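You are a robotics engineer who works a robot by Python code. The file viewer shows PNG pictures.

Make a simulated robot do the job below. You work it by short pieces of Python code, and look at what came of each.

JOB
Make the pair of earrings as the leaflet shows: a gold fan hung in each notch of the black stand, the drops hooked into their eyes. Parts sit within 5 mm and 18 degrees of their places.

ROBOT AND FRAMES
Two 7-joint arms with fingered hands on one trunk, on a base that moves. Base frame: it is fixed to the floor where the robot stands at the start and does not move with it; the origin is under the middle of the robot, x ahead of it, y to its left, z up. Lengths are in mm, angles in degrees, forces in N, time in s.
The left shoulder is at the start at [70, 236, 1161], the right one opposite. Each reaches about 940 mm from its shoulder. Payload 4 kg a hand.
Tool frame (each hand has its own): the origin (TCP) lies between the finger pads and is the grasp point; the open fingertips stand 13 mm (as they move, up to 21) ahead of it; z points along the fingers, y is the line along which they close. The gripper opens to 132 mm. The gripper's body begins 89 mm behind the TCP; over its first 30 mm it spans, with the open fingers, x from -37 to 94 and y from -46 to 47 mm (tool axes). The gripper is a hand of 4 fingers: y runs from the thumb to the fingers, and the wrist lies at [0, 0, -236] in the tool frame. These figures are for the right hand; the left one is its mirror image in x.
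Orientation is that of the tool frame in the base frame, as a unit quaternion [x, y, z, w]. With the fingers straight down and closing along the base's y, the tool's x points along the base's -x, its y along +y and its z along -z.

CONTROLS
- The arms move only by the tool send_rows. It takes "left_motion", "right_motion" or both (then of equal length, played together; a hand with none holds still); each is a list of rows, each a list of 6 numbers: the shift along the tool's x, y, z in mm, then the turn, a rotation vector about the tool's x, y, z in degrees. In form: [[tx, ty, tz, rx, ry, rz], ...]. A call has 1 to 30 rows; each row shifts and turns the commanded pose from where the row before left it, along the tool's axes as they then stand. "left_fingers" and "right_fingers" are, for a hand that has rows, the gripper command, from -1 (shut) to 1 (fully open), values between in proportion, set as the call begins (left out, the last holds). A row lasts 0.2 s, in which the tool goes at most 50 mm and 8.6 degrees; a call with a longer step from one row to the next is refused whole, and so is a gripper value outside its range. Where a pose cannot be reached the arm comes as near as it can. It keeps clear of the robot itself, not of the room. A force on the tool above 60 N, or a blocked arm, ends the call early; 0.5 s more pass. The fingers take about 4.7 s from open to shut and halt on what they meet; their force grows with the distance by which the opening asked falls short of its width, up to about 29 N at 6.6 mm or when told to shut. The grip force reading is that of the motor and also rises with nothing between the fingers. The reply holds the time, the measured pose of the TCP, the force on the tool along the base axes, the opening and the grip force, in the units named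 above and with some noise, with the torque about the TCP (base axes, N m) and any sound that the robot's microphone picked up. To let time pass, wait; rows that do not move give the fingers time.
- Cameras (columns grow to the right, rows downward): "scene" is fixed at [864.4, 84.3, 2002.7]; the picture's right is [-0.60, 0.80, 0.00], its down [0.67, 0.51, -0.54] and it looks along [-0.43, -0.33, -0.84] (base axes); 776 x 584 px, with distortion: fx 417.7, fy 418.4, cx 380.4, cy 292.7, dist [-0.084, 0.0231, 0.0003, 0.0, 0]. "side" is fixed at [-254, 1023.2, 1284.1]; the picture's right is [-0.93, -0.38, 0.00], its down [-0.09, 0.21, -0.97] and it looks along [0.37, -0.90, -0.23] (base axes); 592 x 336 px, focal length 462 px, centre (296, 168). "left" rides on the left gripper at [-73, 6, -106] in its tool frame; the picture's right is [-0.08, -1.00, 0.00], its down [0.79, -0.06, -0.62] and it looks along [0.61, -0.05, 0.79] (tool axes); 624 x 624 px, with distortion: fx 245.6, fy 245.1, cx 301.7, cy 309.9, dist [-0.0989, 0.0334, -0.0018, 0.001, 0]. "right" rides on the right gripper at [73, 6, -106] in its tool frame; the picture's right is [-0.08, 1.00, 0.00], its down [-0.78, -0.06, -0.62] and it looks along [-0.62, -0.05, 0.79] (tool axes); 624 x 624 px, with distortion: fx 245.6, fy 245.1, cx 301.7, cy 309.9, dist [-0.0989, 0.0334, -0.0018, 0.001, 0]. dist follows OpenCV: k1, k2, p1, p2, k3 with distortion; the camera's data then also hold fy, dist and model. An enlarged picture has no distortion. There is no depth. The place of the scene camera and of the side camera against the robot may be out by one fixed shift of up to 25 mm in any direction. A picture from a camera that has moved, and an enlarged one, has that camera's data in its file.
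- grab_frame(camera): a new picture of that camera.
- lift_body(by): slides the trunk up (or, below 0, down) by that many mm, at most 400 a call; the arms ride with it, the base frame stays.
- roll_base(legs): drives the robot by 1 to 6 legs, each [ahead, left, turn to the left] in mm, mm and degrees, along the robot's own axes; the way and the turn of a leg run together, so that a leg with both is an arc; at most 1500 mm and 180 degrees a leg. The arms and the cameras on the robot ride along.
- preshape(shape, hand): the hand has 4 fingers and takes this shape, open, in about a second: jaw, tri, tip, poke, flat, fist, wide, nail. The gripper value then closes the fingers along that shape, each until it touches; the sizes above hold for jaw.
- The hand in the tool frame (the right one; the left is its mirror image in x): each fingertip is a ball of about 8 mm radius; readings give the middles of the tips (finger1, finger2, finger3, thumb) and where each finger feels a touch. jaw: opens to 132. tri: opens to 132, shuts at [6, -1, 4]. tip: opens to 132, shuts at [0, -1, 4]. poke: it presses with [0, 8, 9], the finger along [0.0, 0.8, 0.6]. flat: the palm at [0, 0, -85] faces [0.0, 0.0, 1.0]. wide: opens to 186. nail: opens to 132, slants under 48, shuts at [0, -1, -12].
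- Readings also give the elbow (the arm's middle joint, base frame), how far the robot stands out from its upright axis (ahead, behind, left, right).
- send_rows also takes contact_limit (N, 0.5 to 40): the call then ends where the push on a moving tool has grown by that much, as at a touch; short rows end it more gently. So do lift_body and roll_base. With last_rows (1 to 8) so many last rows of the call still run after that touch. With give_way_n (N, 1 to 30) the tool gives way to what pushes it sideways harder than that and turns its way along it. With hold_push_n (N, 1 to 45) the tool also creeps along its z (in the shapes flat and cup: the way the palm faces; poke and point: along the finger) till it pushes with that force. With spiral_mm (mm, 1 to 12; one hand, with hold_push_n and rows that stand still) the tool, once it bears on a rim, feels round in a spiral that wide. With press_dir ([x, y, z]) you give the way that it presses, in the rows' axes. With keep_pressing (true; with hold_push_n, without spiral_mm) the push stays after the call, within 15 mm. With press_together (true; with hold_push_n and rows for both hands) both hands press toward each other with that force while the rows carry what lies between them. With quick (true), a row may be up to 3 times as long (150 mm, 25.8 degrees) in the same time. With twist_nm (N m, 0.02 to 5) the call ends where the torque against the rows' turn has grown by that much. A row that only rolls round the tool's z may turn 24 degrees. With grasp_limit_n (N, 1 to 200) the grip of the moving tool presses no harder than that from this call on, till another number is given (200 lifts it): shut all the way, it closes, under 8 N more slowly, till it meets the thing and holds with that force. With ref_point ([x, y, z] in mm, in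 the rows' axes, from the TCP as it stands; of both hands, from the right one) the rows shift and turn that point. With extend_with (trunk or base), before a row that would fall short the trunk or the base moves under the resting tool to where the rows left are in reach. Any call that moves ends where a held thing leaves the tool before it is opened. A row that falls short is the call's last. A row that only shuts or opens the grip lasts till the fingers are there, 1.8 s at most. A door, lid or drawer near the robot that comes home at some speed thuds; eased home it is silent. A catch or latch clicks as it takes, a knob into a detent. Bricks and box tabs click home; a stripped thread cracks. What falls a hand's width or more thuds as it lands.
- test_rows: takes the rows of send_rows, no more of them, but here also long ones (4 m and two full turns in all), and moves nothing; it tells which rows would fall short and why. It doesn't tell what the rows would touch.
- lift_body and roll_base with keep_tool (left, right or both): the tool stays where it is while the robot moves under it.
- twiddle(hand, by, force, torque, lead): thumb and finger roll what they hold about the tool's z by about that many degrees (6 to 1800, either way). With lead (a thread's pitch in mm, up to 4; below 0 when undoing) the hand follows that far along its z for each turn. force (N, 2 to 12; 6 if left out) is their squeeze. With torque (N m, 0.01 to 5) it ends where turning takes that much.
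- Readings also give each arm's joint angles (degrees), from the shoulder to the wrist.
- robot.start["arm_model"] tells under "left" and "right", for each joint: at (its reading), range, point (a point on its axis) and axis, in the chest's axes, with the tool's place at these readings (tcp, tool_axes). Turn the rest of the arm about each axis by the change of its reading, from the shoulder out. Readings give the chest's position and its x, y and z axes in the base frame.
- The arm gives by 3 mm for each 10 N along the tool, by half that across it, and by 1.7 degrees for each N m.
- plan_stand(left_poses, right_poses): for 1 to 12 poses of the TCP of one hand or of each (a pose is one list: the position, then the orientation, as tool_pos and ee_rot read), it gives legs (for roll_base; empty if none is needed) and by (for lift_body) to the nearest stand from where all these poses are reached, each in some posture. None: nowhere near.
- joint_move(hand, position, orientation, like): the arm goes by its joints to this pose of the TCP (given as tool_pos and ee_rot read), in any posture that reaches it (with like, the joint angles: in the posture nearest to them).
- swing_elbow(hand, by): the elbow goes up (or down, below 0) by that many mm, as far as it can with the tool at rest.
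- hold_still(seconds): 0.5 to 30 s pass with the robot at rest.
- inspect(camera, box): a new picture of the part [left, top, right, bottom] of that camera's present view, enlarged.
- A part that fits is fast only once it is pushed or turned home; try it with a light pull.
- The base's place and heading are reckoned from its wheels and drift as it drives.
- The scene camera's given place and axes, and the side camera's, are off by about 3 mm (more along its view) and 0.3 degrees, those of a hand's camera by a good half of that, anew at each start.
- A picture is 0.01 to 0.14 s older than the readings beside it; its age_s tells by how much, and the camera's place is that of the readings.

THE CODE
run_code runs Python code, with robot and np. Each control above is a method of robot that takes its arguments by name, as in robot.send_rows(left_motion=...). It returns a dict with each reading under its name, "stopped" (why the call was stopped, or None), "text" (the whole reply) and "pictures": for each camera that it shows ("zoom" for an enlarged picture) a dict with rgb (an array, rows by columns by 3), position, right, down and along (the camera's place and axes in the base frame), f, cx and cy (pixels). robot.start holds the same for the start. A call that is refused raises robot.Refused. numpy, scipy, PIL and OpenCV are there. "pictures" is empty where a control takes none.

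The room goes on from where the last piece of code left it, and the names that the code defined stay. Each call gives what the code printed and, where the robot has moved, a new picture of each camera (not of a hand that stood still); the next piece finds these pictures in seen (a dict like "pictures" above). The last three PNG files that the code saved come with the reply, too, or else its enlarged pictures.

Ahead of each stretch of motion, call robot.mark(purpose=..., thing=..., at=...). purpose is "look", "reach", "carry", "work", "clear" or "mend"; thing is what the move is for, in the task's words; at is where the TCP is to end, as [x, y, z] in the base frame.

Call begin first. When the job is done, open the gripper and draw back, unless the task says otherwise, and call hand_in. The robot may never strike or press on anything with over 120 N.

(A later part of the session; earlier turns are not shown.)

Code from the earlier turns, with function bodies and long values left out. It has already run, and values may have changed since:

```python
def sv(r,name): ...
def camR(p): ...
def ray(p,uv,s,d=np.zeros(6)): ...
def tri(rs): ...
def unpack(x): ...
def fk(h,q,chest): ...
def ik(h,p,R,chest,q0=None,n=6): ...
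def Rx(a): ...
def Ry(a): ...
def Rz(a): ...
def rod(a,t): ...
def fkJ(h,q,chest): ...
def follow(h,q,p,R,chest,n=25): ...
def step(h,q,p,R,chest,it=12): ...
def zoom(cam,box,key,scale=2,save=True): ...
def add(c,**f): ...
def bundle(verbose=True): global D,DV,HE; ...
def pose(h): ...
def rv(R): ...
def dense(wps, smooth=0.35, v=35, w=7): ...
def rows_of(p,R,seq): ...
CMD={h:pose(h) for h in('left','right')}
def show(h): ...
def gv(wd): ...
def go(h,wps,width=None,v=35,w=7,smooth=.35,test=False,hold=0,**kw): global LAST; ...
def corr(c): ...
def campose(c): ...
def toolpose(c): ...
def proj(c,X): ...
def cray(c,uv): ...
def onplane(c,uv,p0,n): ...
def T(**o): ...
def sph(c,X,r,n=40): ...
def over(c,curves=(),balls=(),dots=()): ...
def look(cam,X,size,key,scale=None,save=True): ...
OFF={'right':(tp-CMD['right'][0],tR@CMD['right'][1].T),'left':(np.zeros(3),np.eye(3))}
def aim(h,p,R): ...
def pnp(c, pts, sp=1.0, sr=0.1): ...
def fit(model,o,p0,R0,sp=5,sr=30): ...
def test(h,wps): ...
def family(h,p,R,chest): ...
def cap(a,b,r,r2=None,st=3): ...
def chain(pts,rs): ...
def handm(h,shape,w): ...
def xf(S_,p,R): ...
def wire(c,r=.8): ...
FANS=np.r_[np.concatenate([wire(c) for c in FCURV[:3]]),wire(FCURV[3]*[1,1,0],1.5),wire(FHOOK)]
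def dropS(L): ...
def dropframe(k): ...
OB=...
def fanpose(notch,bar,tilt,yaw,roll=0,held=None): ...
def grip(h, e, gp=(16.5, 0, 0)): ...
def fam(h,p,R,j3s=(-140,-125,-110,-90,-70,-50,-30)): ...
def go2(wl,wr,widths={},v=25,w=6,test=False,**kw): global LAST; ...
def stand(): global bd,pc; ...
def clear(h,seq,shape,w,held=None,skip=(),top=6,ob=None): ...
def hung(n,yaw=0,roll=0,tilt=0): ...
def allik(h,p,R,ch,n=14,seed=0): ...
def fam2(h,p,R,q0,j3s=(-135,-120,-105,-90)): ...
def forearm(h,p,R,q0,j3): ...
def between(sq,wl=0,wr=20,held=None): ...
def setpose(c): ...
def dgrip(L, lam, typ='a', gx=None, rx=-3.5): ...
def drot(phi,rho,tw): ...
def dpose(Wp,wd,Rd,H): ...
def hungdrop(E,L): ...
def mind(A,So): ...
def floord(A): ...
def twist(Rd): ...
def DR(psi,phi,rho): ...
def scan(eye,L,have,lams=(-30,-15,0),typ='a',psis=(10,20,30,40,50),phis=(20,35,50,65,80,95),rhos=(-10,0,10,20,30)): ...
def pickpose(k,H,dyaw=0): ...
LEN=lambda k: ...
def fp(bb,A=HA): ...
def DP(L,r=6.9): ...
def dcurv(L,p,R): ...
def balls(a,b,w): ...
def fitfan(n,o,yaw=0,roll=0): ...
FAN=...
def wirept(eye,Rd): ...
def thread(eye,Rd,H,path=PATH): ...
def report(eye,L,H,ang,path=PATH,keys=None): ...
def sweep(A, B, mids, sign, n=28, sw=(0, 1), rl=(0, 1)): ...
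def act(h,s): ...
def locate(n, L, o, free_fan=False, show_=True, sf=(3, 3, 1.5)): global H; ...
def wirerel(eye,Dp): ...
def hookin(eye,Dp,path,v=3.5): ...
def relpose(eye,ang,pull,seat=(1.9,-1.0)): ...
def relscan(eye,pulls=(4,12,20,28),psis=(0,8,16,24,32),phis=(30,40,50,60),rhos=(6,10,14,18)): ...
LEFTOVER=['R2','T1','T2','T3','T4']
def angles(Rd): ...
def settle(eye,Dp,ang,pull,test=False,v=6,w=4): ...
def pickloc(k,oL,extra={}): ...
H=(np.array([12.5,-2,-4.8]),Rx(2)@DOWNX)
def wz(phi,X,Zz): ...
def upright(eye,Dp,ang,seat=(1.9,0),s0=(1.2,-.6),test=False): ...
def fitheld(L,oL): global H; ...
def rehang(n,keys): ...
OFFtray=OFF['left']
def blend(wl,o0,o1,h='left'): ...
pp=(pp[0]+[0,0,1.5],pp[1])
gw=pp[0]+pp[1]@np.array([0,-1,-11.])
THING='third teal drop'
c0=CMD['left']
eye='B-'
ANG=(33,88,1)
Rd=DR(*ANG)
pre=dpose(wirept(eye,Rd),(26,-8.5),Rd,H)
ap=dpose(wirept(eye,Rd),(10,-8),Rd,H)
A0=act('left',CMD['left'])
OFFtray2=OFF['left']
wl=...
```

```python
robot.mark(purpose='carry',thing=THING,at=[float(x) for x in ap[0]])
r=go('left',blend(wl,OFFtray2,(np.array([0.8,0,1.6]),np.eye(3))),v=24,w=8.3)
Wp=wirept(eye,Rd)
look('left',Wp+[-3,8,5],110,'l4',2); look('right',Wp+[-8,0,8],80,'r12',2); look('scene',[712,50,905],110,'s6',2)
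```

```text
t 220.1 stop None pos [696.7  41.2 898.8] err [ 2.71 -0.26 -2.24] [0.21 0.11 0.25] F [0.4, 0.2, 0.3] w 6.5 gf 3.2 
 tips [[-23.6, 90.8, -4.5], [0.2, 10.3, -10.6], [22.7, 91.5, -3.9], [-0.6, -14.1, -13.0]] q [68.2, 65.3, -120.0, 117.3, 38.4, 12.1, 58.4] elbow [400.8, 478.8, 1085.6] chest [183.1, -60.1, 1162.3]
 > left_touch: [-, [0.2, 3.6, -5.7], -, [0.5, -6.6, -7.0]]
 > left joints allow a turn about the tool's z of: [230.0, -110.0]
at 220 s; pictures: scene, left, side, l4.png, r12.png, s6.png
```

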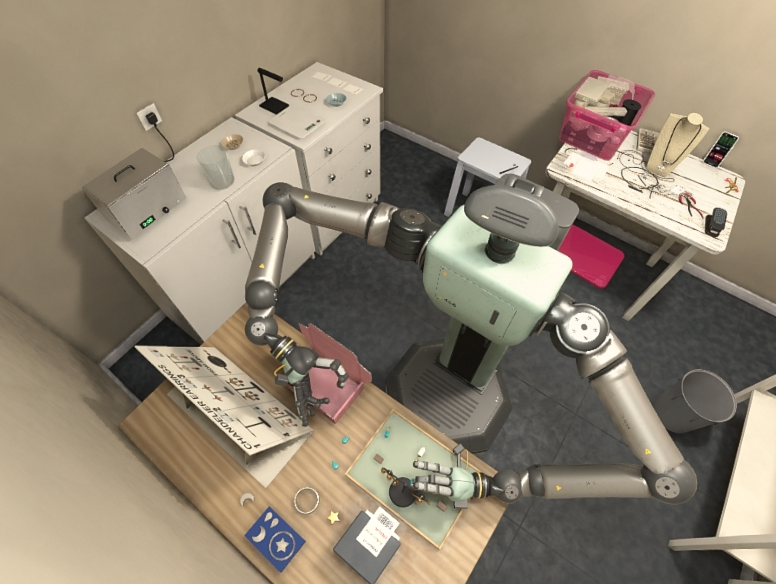

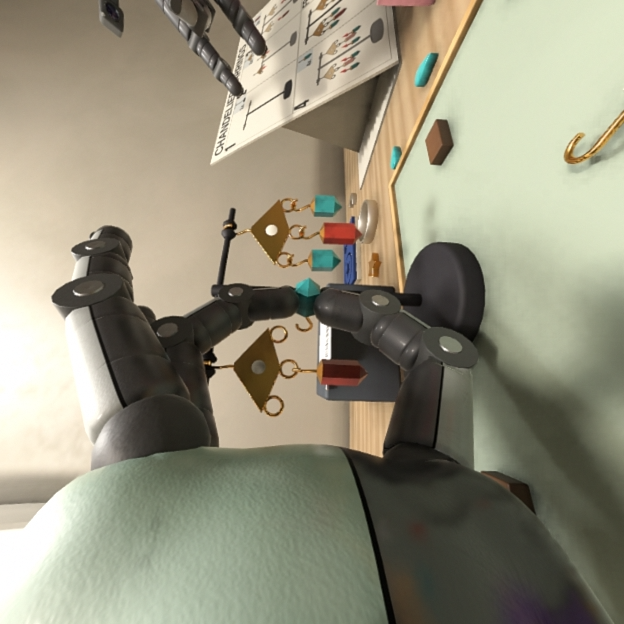

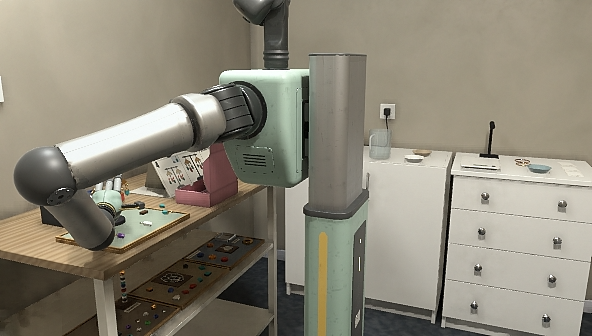

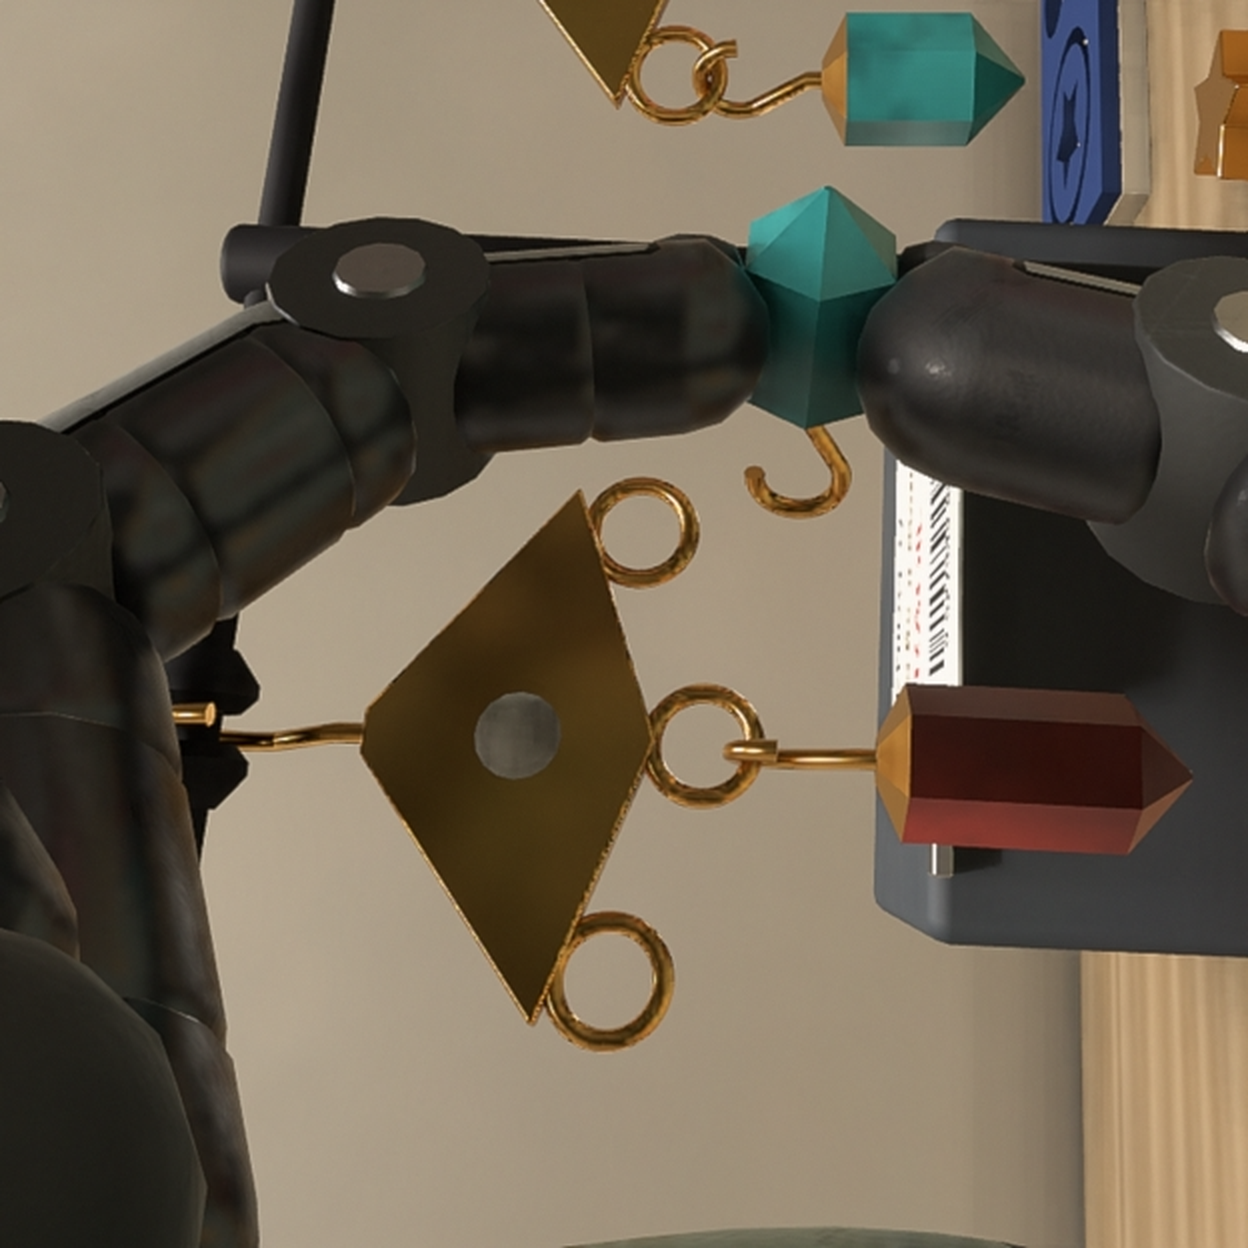

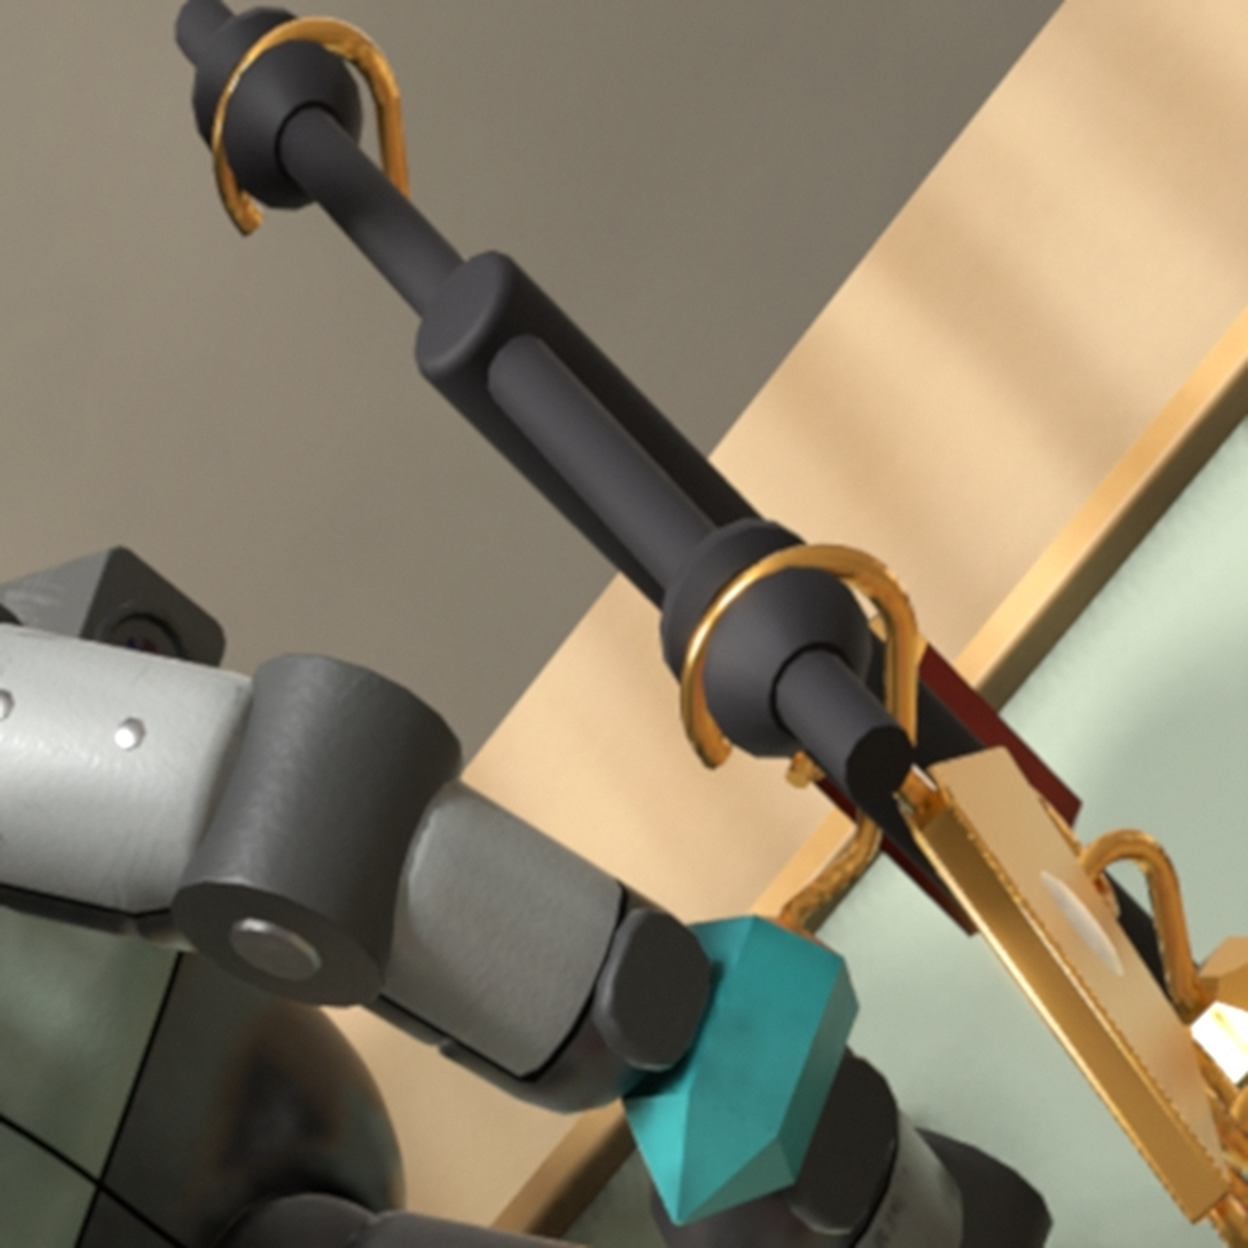

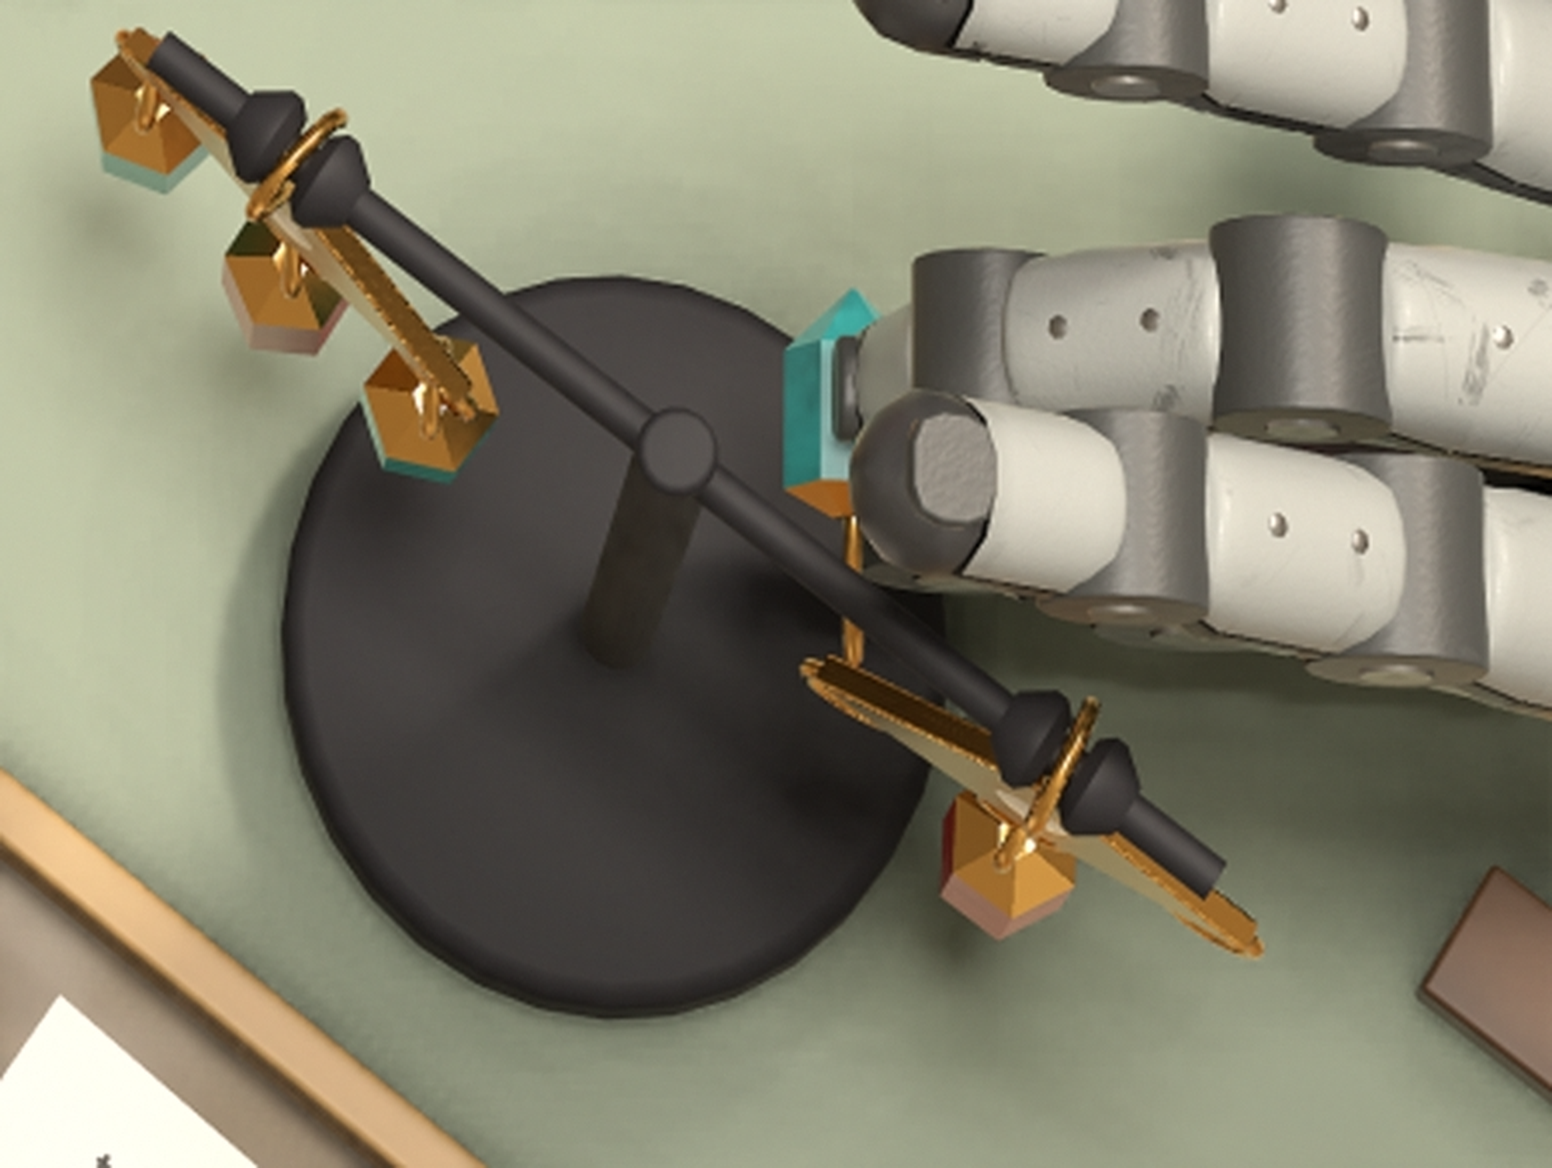

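```python
o={'l4':dict(f_r0=(645,533),f_r1=(706,746),f_r2=(610,981),f_dot=(517,735),f_c0=(579,490),f_c2=(531,1022),f_end=(212,713),
  d_tip=(828,186),d_end=(755,474),d_bt=(821,301),d_brt=(745,270),d_blt=(896,281),d_at=(807,429),d_brb=(750,224),d_blb=(896,235)),
 'r12':dict(d_tip=(678,1223),f_end=(251,222),endA=(878,757)),
 's6':dict(f_e0=(800,665),f_e2=(1263,952),d_tip=(855,287),endA=(162,46),post=(678,449),endB=(1217,880))}
Dp=locate('B',22,o); print(wirerel(eye,Dp), angles(Dp[1]))
```

```text
res [('s6:endA', np.float64(0.47)), ('s6:endB', np.float64(0.38)), ('l4:f_c0', np.float64(0.36)), ('l4:f_c2', np.float64(0.35))] 
 x [ 0.2  0.1 -0.1  0.   0.1 -0.1 -0.3 -0.4  0.2  0.1 -0.   0.2  0.2  0.7 -1.3  0.   0.   0.3  1.1 -0.1 -0.6  0.1  0.3  0.1]
H [10.61 -1.96 -5.13] [ 2.29 -0.64 -0.32] OFF [1.24 1.21 0.31] fan [-0.46  0.19  7.03]
[ 8.93 -9.29 -0.81] [33.66 88.24  0.67]
at 220 s; pictures: l4.png, r12.png, s6.png
```

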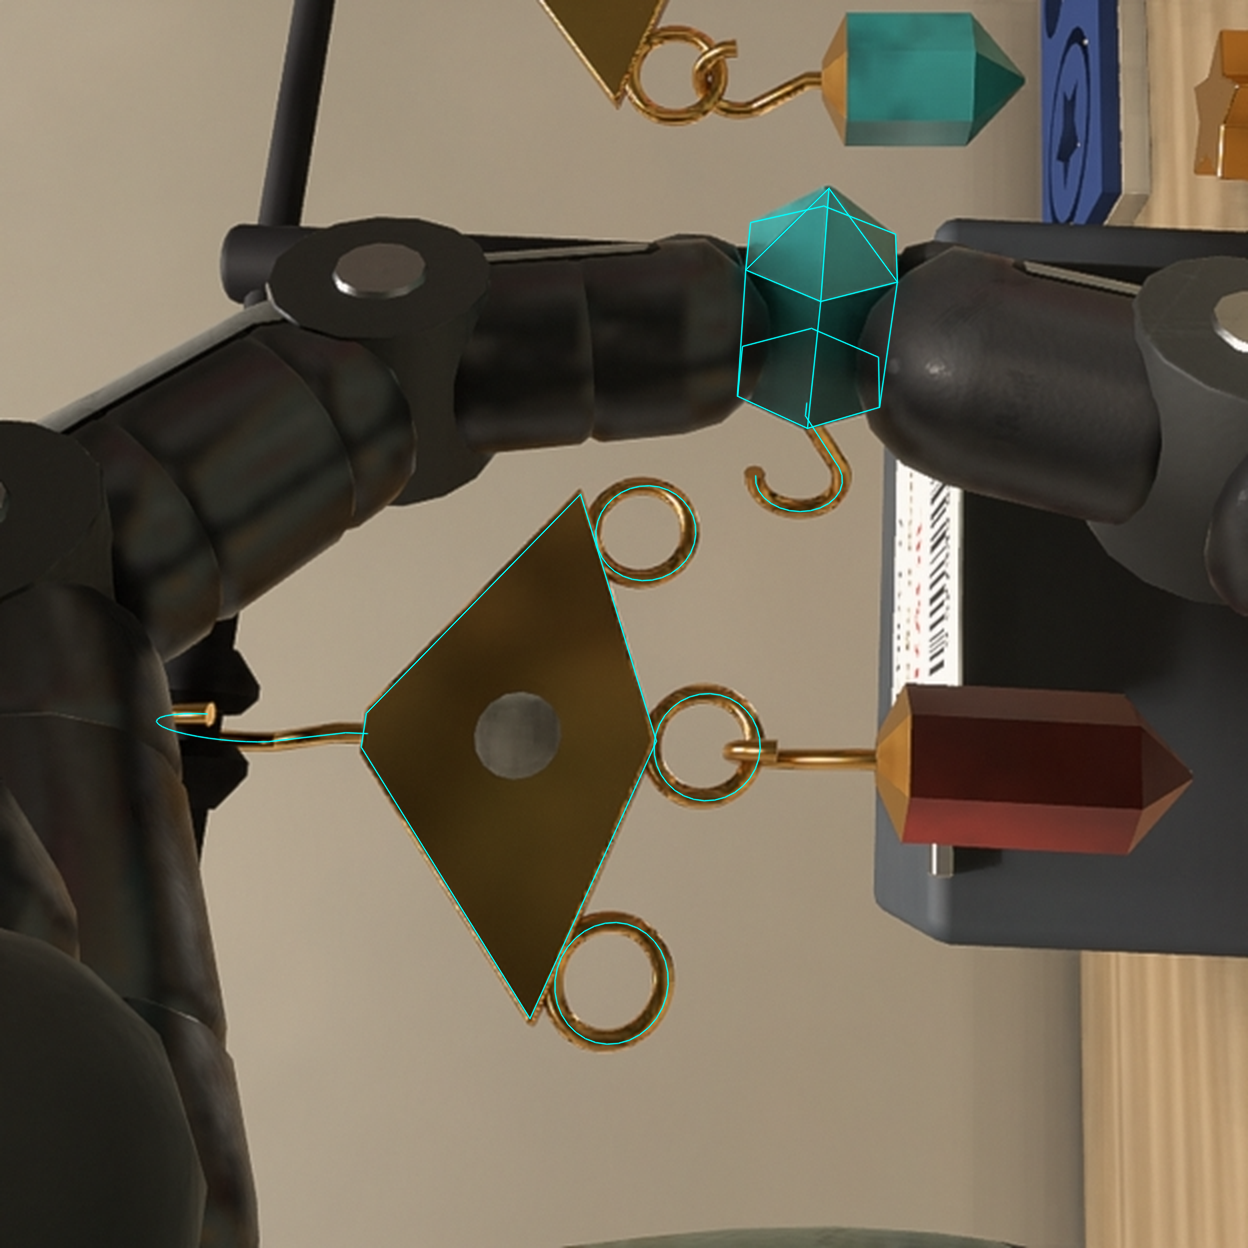

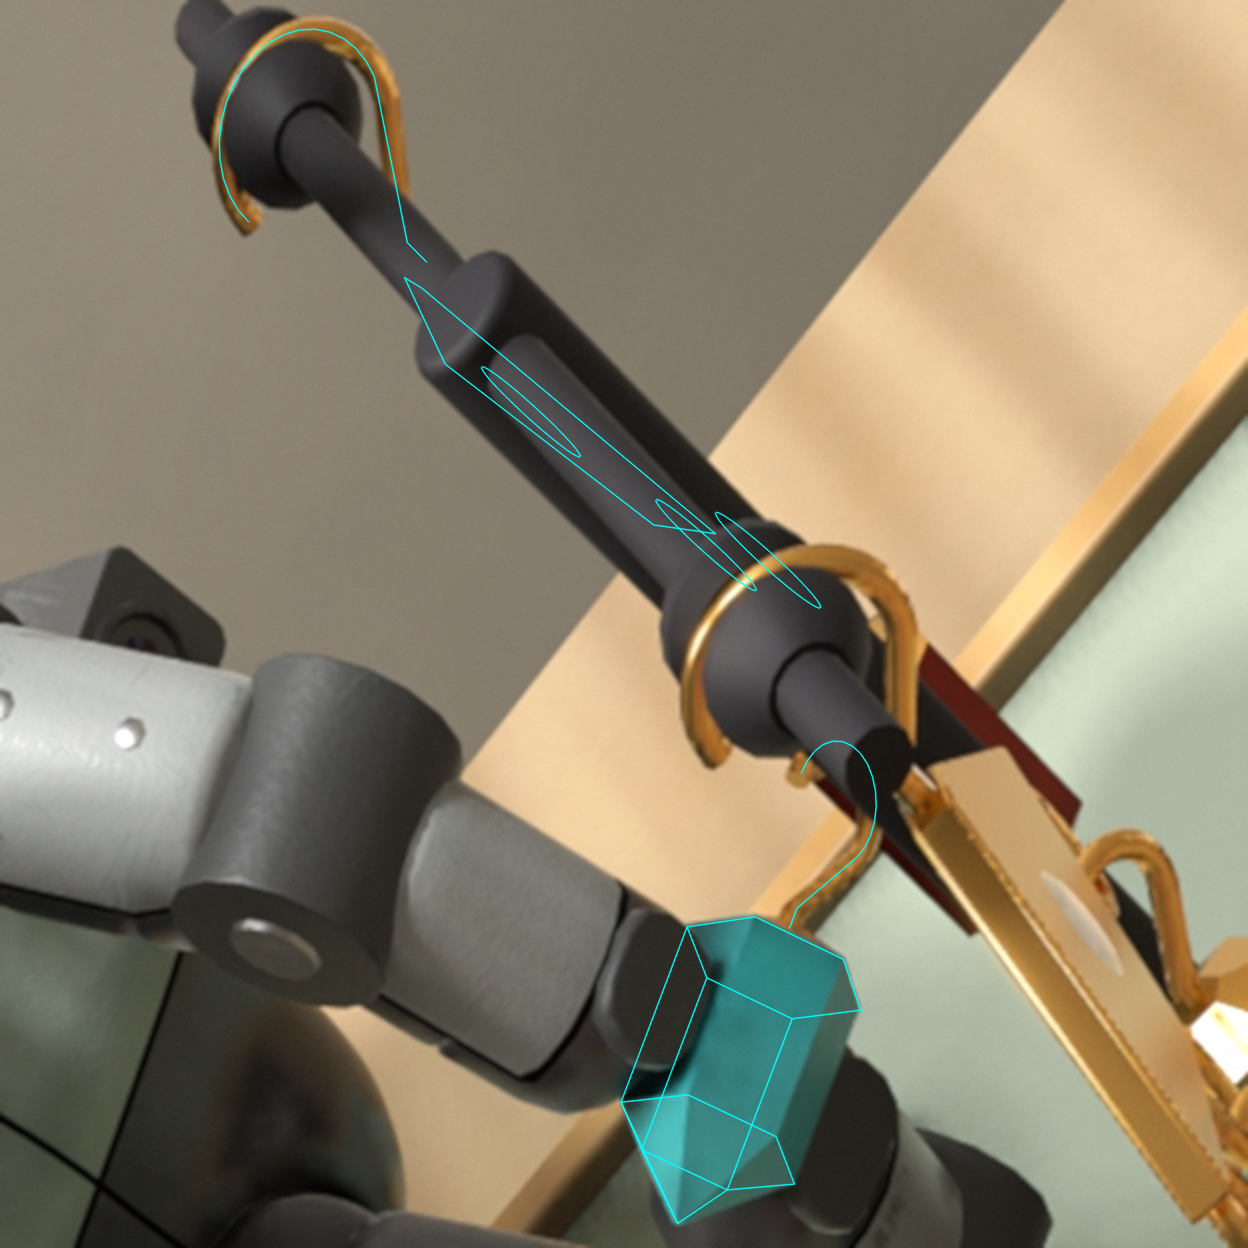

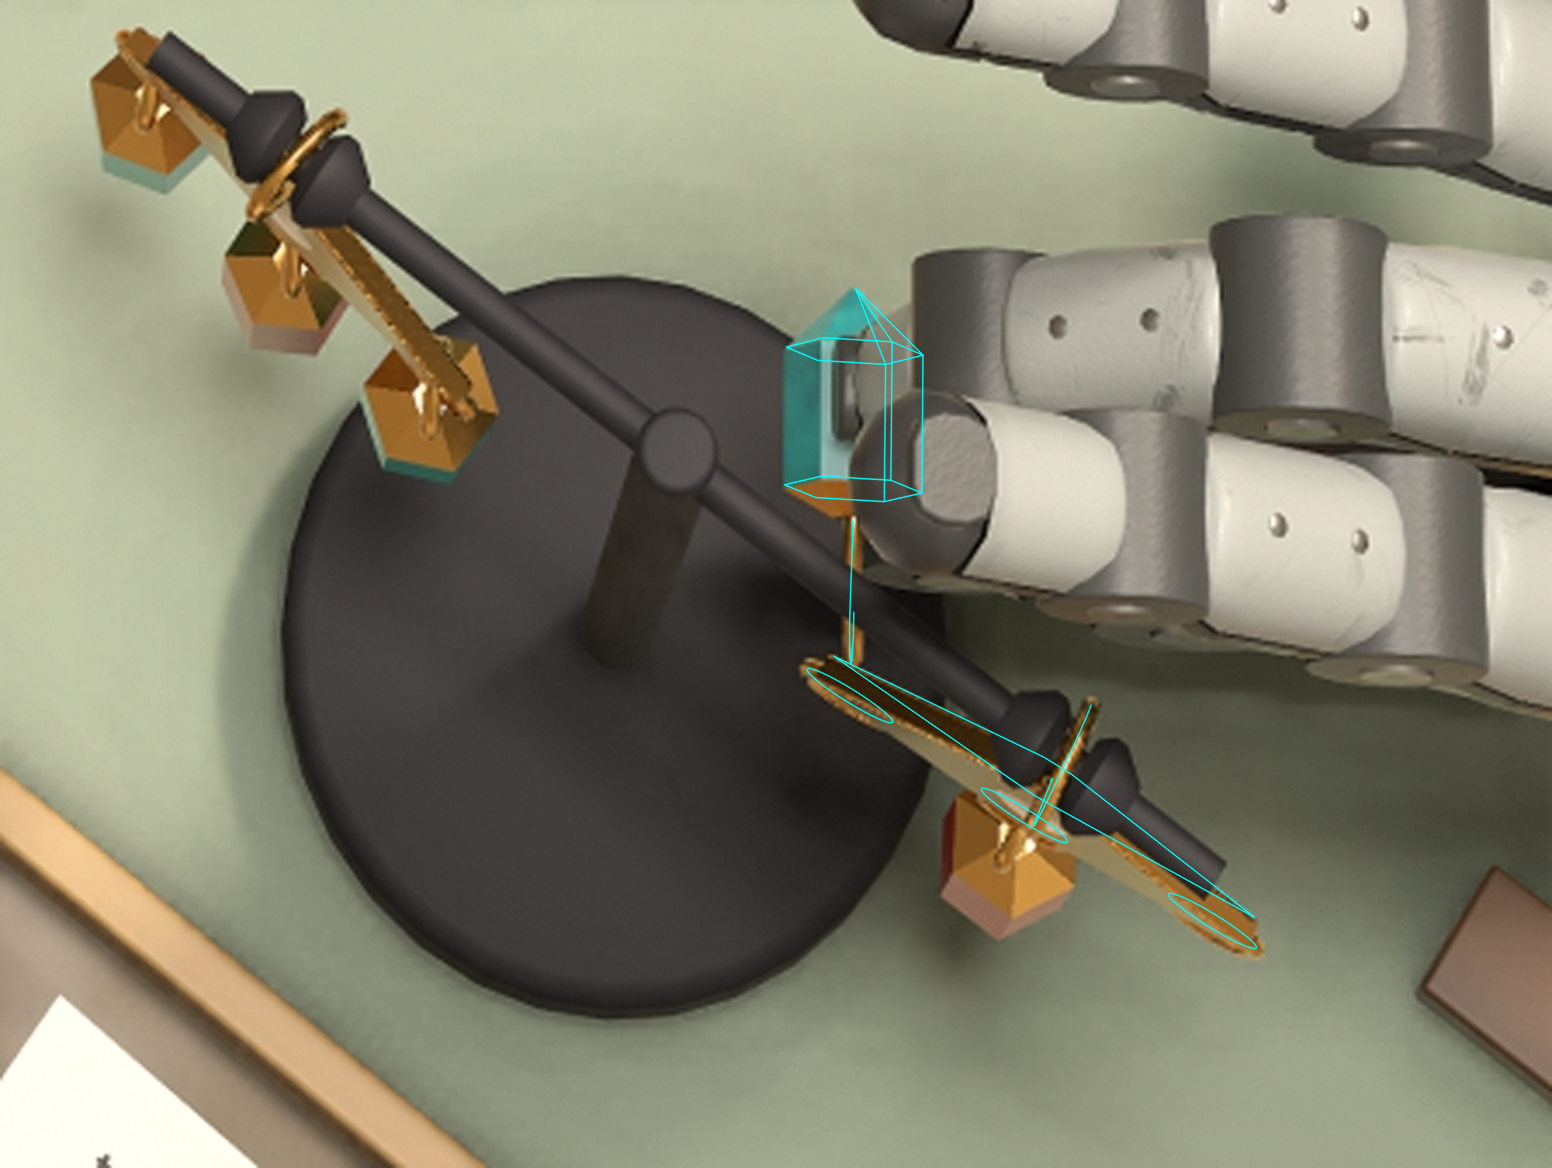

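```python
Dp=hookin(eye,Dp,[(-3.6,-8.6),(-4.4,-4.0),(-1.9,-1.3),(1.2,-.7)])
look('left',Wp+[-3,5,5],100,'l4',2)
```

```text
own 0.8
t 222.1 stop None pos [702.   45.1 908.9] err [ 1.28  0.26 -0.95] [0.23 0.03 0.33] F [0.6, -0.8, 0.5] w 6.5 gf 3.2 
 tips [[-23.6, 90.8, -4.5], [0.2, 10.3, -10.6], [22.7, 91.5, -3.9], [-0.6, -14.1, -13.0]] q [69.2, 66.1, -119.0, 117.8, 36.9, 11.9, 59.3] elbow [397.6, 481.7, 1087.0] chest [183.0, -60.1, 1162.3]
 > left_touch: [-, [0.2, 3.6, -6.1], -, [0.4, -7.0, -7.6]]
 > left joints allow a turn about the tool's z of: [230.0, -110.0]
at 222 s; pictures: scene, left, side, l4.png
```

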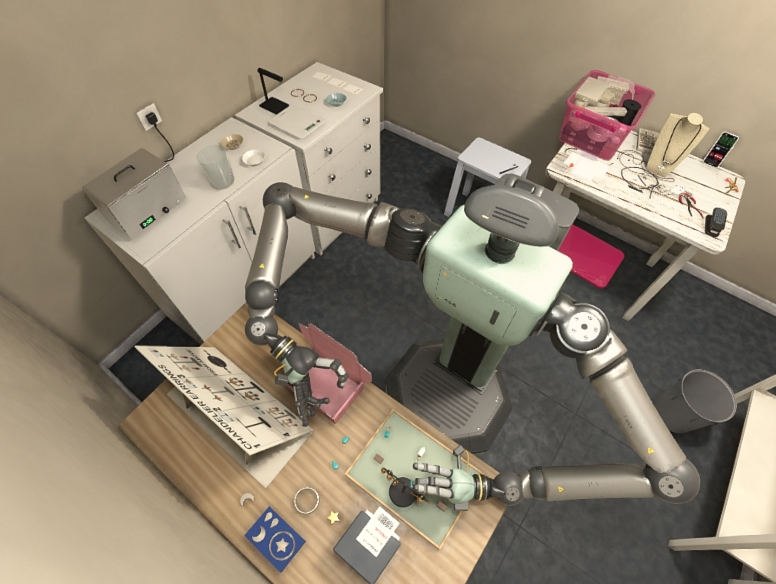

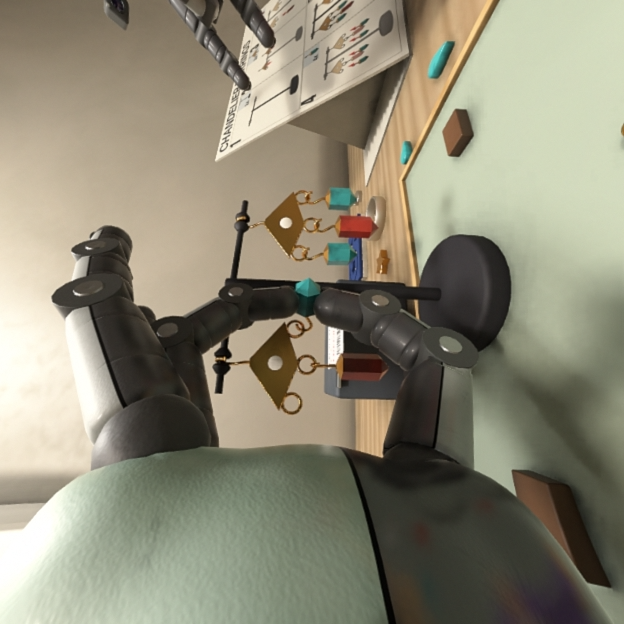

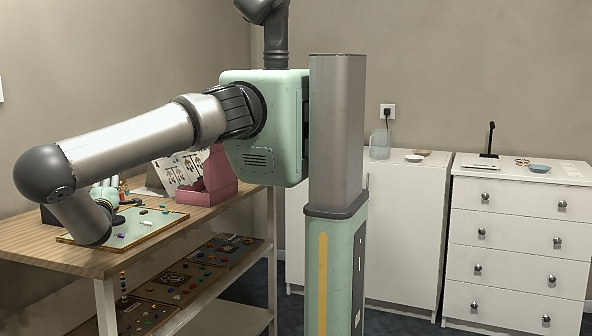

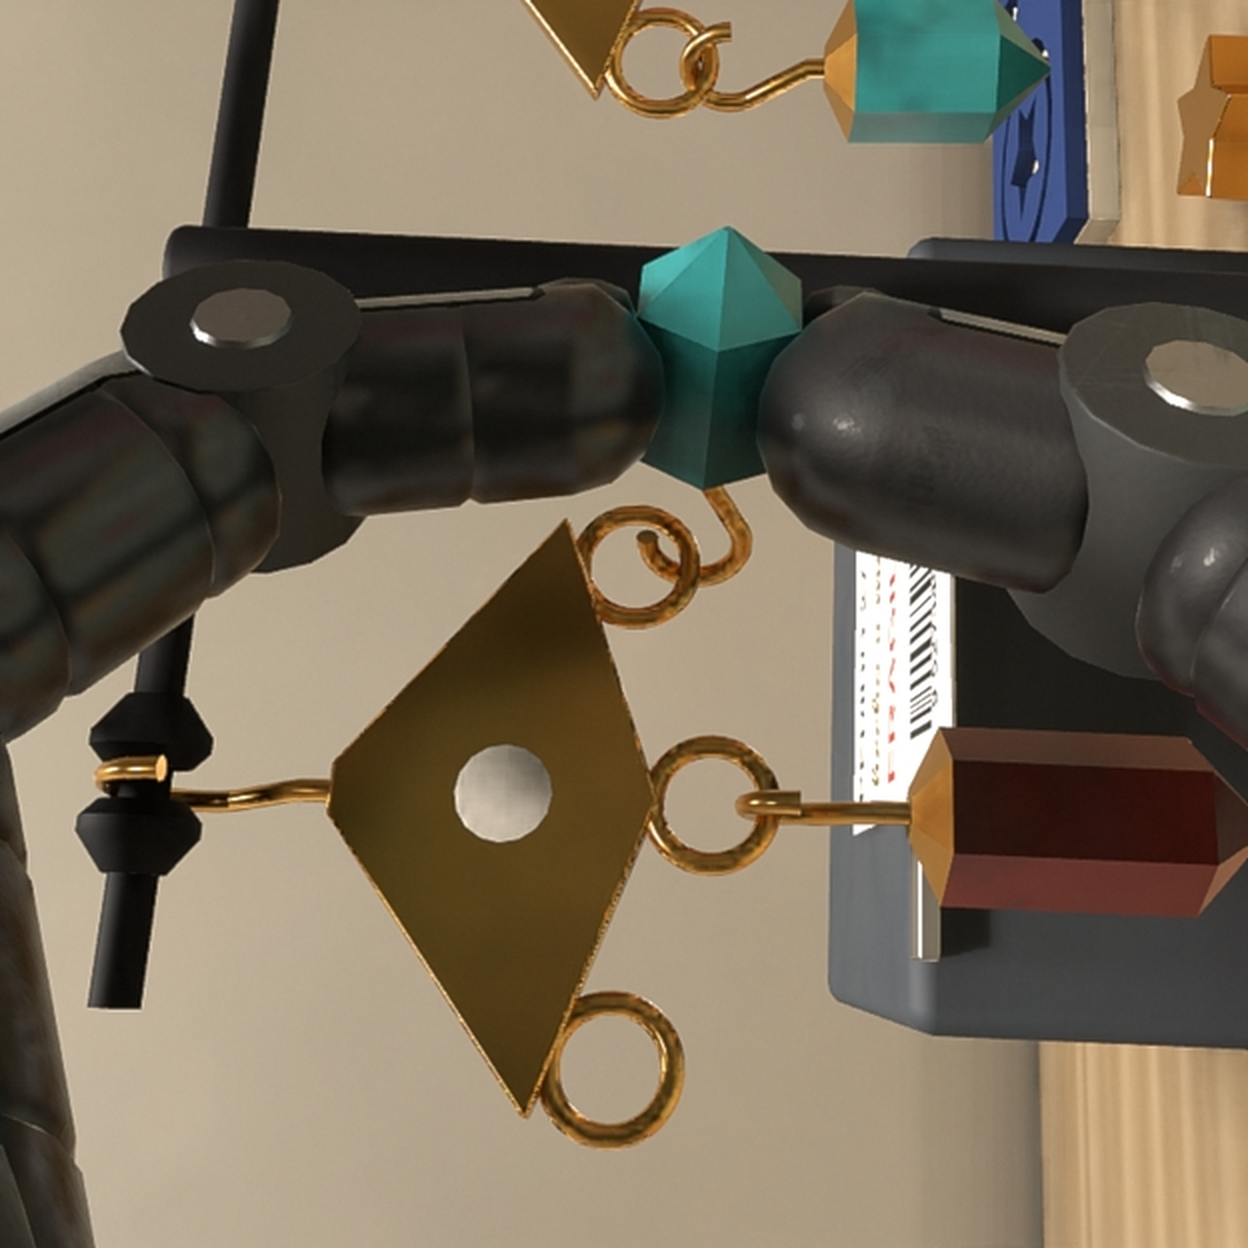

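```python
relscan('B-',pulls=(18,24),psis=(-18,-12,-6,0),phis=(66,70,74,78),rhos=(-3,0))
settle(eye,Dp,(-6,73,-2),24,test=True)
rp=relpose(eye,(-6,73,-2),24,(2.1,0)); print(rp if len(rp)==2 else [type(x) for x in rp])
```

```text
pull 18 psi -18 [(-6, 3, -20), (-4, 3, -20), (-1, 3, -20), (0, 3, -20)]
pull 18 psi -12 [(-4, 3, -14), (-2, 3, -14), (1, 3, -14), (3, 3, -14)]
pull 18 psi -6 [(-3, 3, -8), (0, 3, -8), (2, 3, -8), (5, 3, -8)]
pull 18 psi 0 [(-1, 3, -2), (1, 3, -2), (4, 3, -2), (7, 3, -2)]
pull 24 psi -18 [(-4, 3, -20), (-1, 3, -20), (1, 3, -20), (0, 3, -20)]
pull 24 psi -12 [(-2, 3, -14), (1, 3, -14), (4, 3, -14), (4, 3, -14)]
pull 24 psi -6 [(0, 3, -8), (3, 3, -8), (6, 3, -8), (8, 3, -8)]
pull 24 psi 0 [(2, 3, -2), (5, 3, -2), (8, 3, -2), (9, 3, -2)]
[33.66 88.24  0.67]
23 [('thumb-hungBm', 5.2, 22), ('thumb-post', 14.6, 0), ('fing-post', 15.2, 0), ('fing-bar', 17.9, 0), ('splay-bar', 18.8, 0), ('thumb-base', 26.6, 0)]
((array([675.62,  58.74, 908.32]), array([[ 0.95, -0.29, -0.11],
       [-0.08,  0.1 , -0.99],
       [ 0.3 ,  0.95,  0.08]])), array([[701.49,  61.99, 921.28,   0.8 ],
       [701.35,  62.92, 921.23,   0.8 ],
       [701.35,  62.92, 921.23,   0.8 ],
       ...,
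       [707.12,  81.48, 954.2 ,   0.8 ],
       [707.12,  81.48, 954.2 ,   0.8 ],
       [706.6 ,  81.46, 953.22,   0.8 ]], shape=(405, 4)))
at 222 s; pictures: none, as the robot has not moved
```

```python
_=go('left',[aim('left',*rp[0])],v=6,w=4,test=True)
res=settle(eye,Dp,(-6,72,-2),24)
look('left',Wp+[-20,8,0],100,'l4',2); look('right',Wp+[-25,0,0],80,'r12',2)
```

```text
12 every row is in reach
left fingertips at the last pose, as now bent (base frame): [[628.0, 72.0, 988.0], [674.0, 69.0, 917.0], [671.0, 69.0, 1002.0], [681.0, 69.0, 894.0]]
[33.66 88.24  0.67]
23 [('thumb-hungBm', 4.4, 22), ('thumb-post', 14.6, 0), ('fing-post', 15.2, 0), ('fing-bar', 17.9, 0), ('splay-bar', 18.8, 0), ('thumb-base', 26.6, 0)]
t 225.0 stop None pos [676.2  57.8 909.5] err [1.8  0.25 0.81] [-0.06  0.09  0.32] F [0.2, 0.6, 0.4] w 6.5 gf 3.0 
 tips [[-23.6, 90.8, -4.5], [0.2, 10.3, -10.6], [22.7, 91.5, -3.9], [-0.6, -14.1, -13.0]] q [74.0, 56.0, -117.5, 90.0, 33.3, 63.0, 60.7] elbow [455.4, 450.3, 1087.3] chest [184.1, -60.2, 1161.9]
 > left_touch: [-, [0.3, 4.0, -5.8], -, [0.4, -6.9, -7.1]]
 > left joints allow a turn about the tool's z of: [250.0, -170.0]
at 225 s; pictures: scene, left, side, l4.png, r12.png
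```

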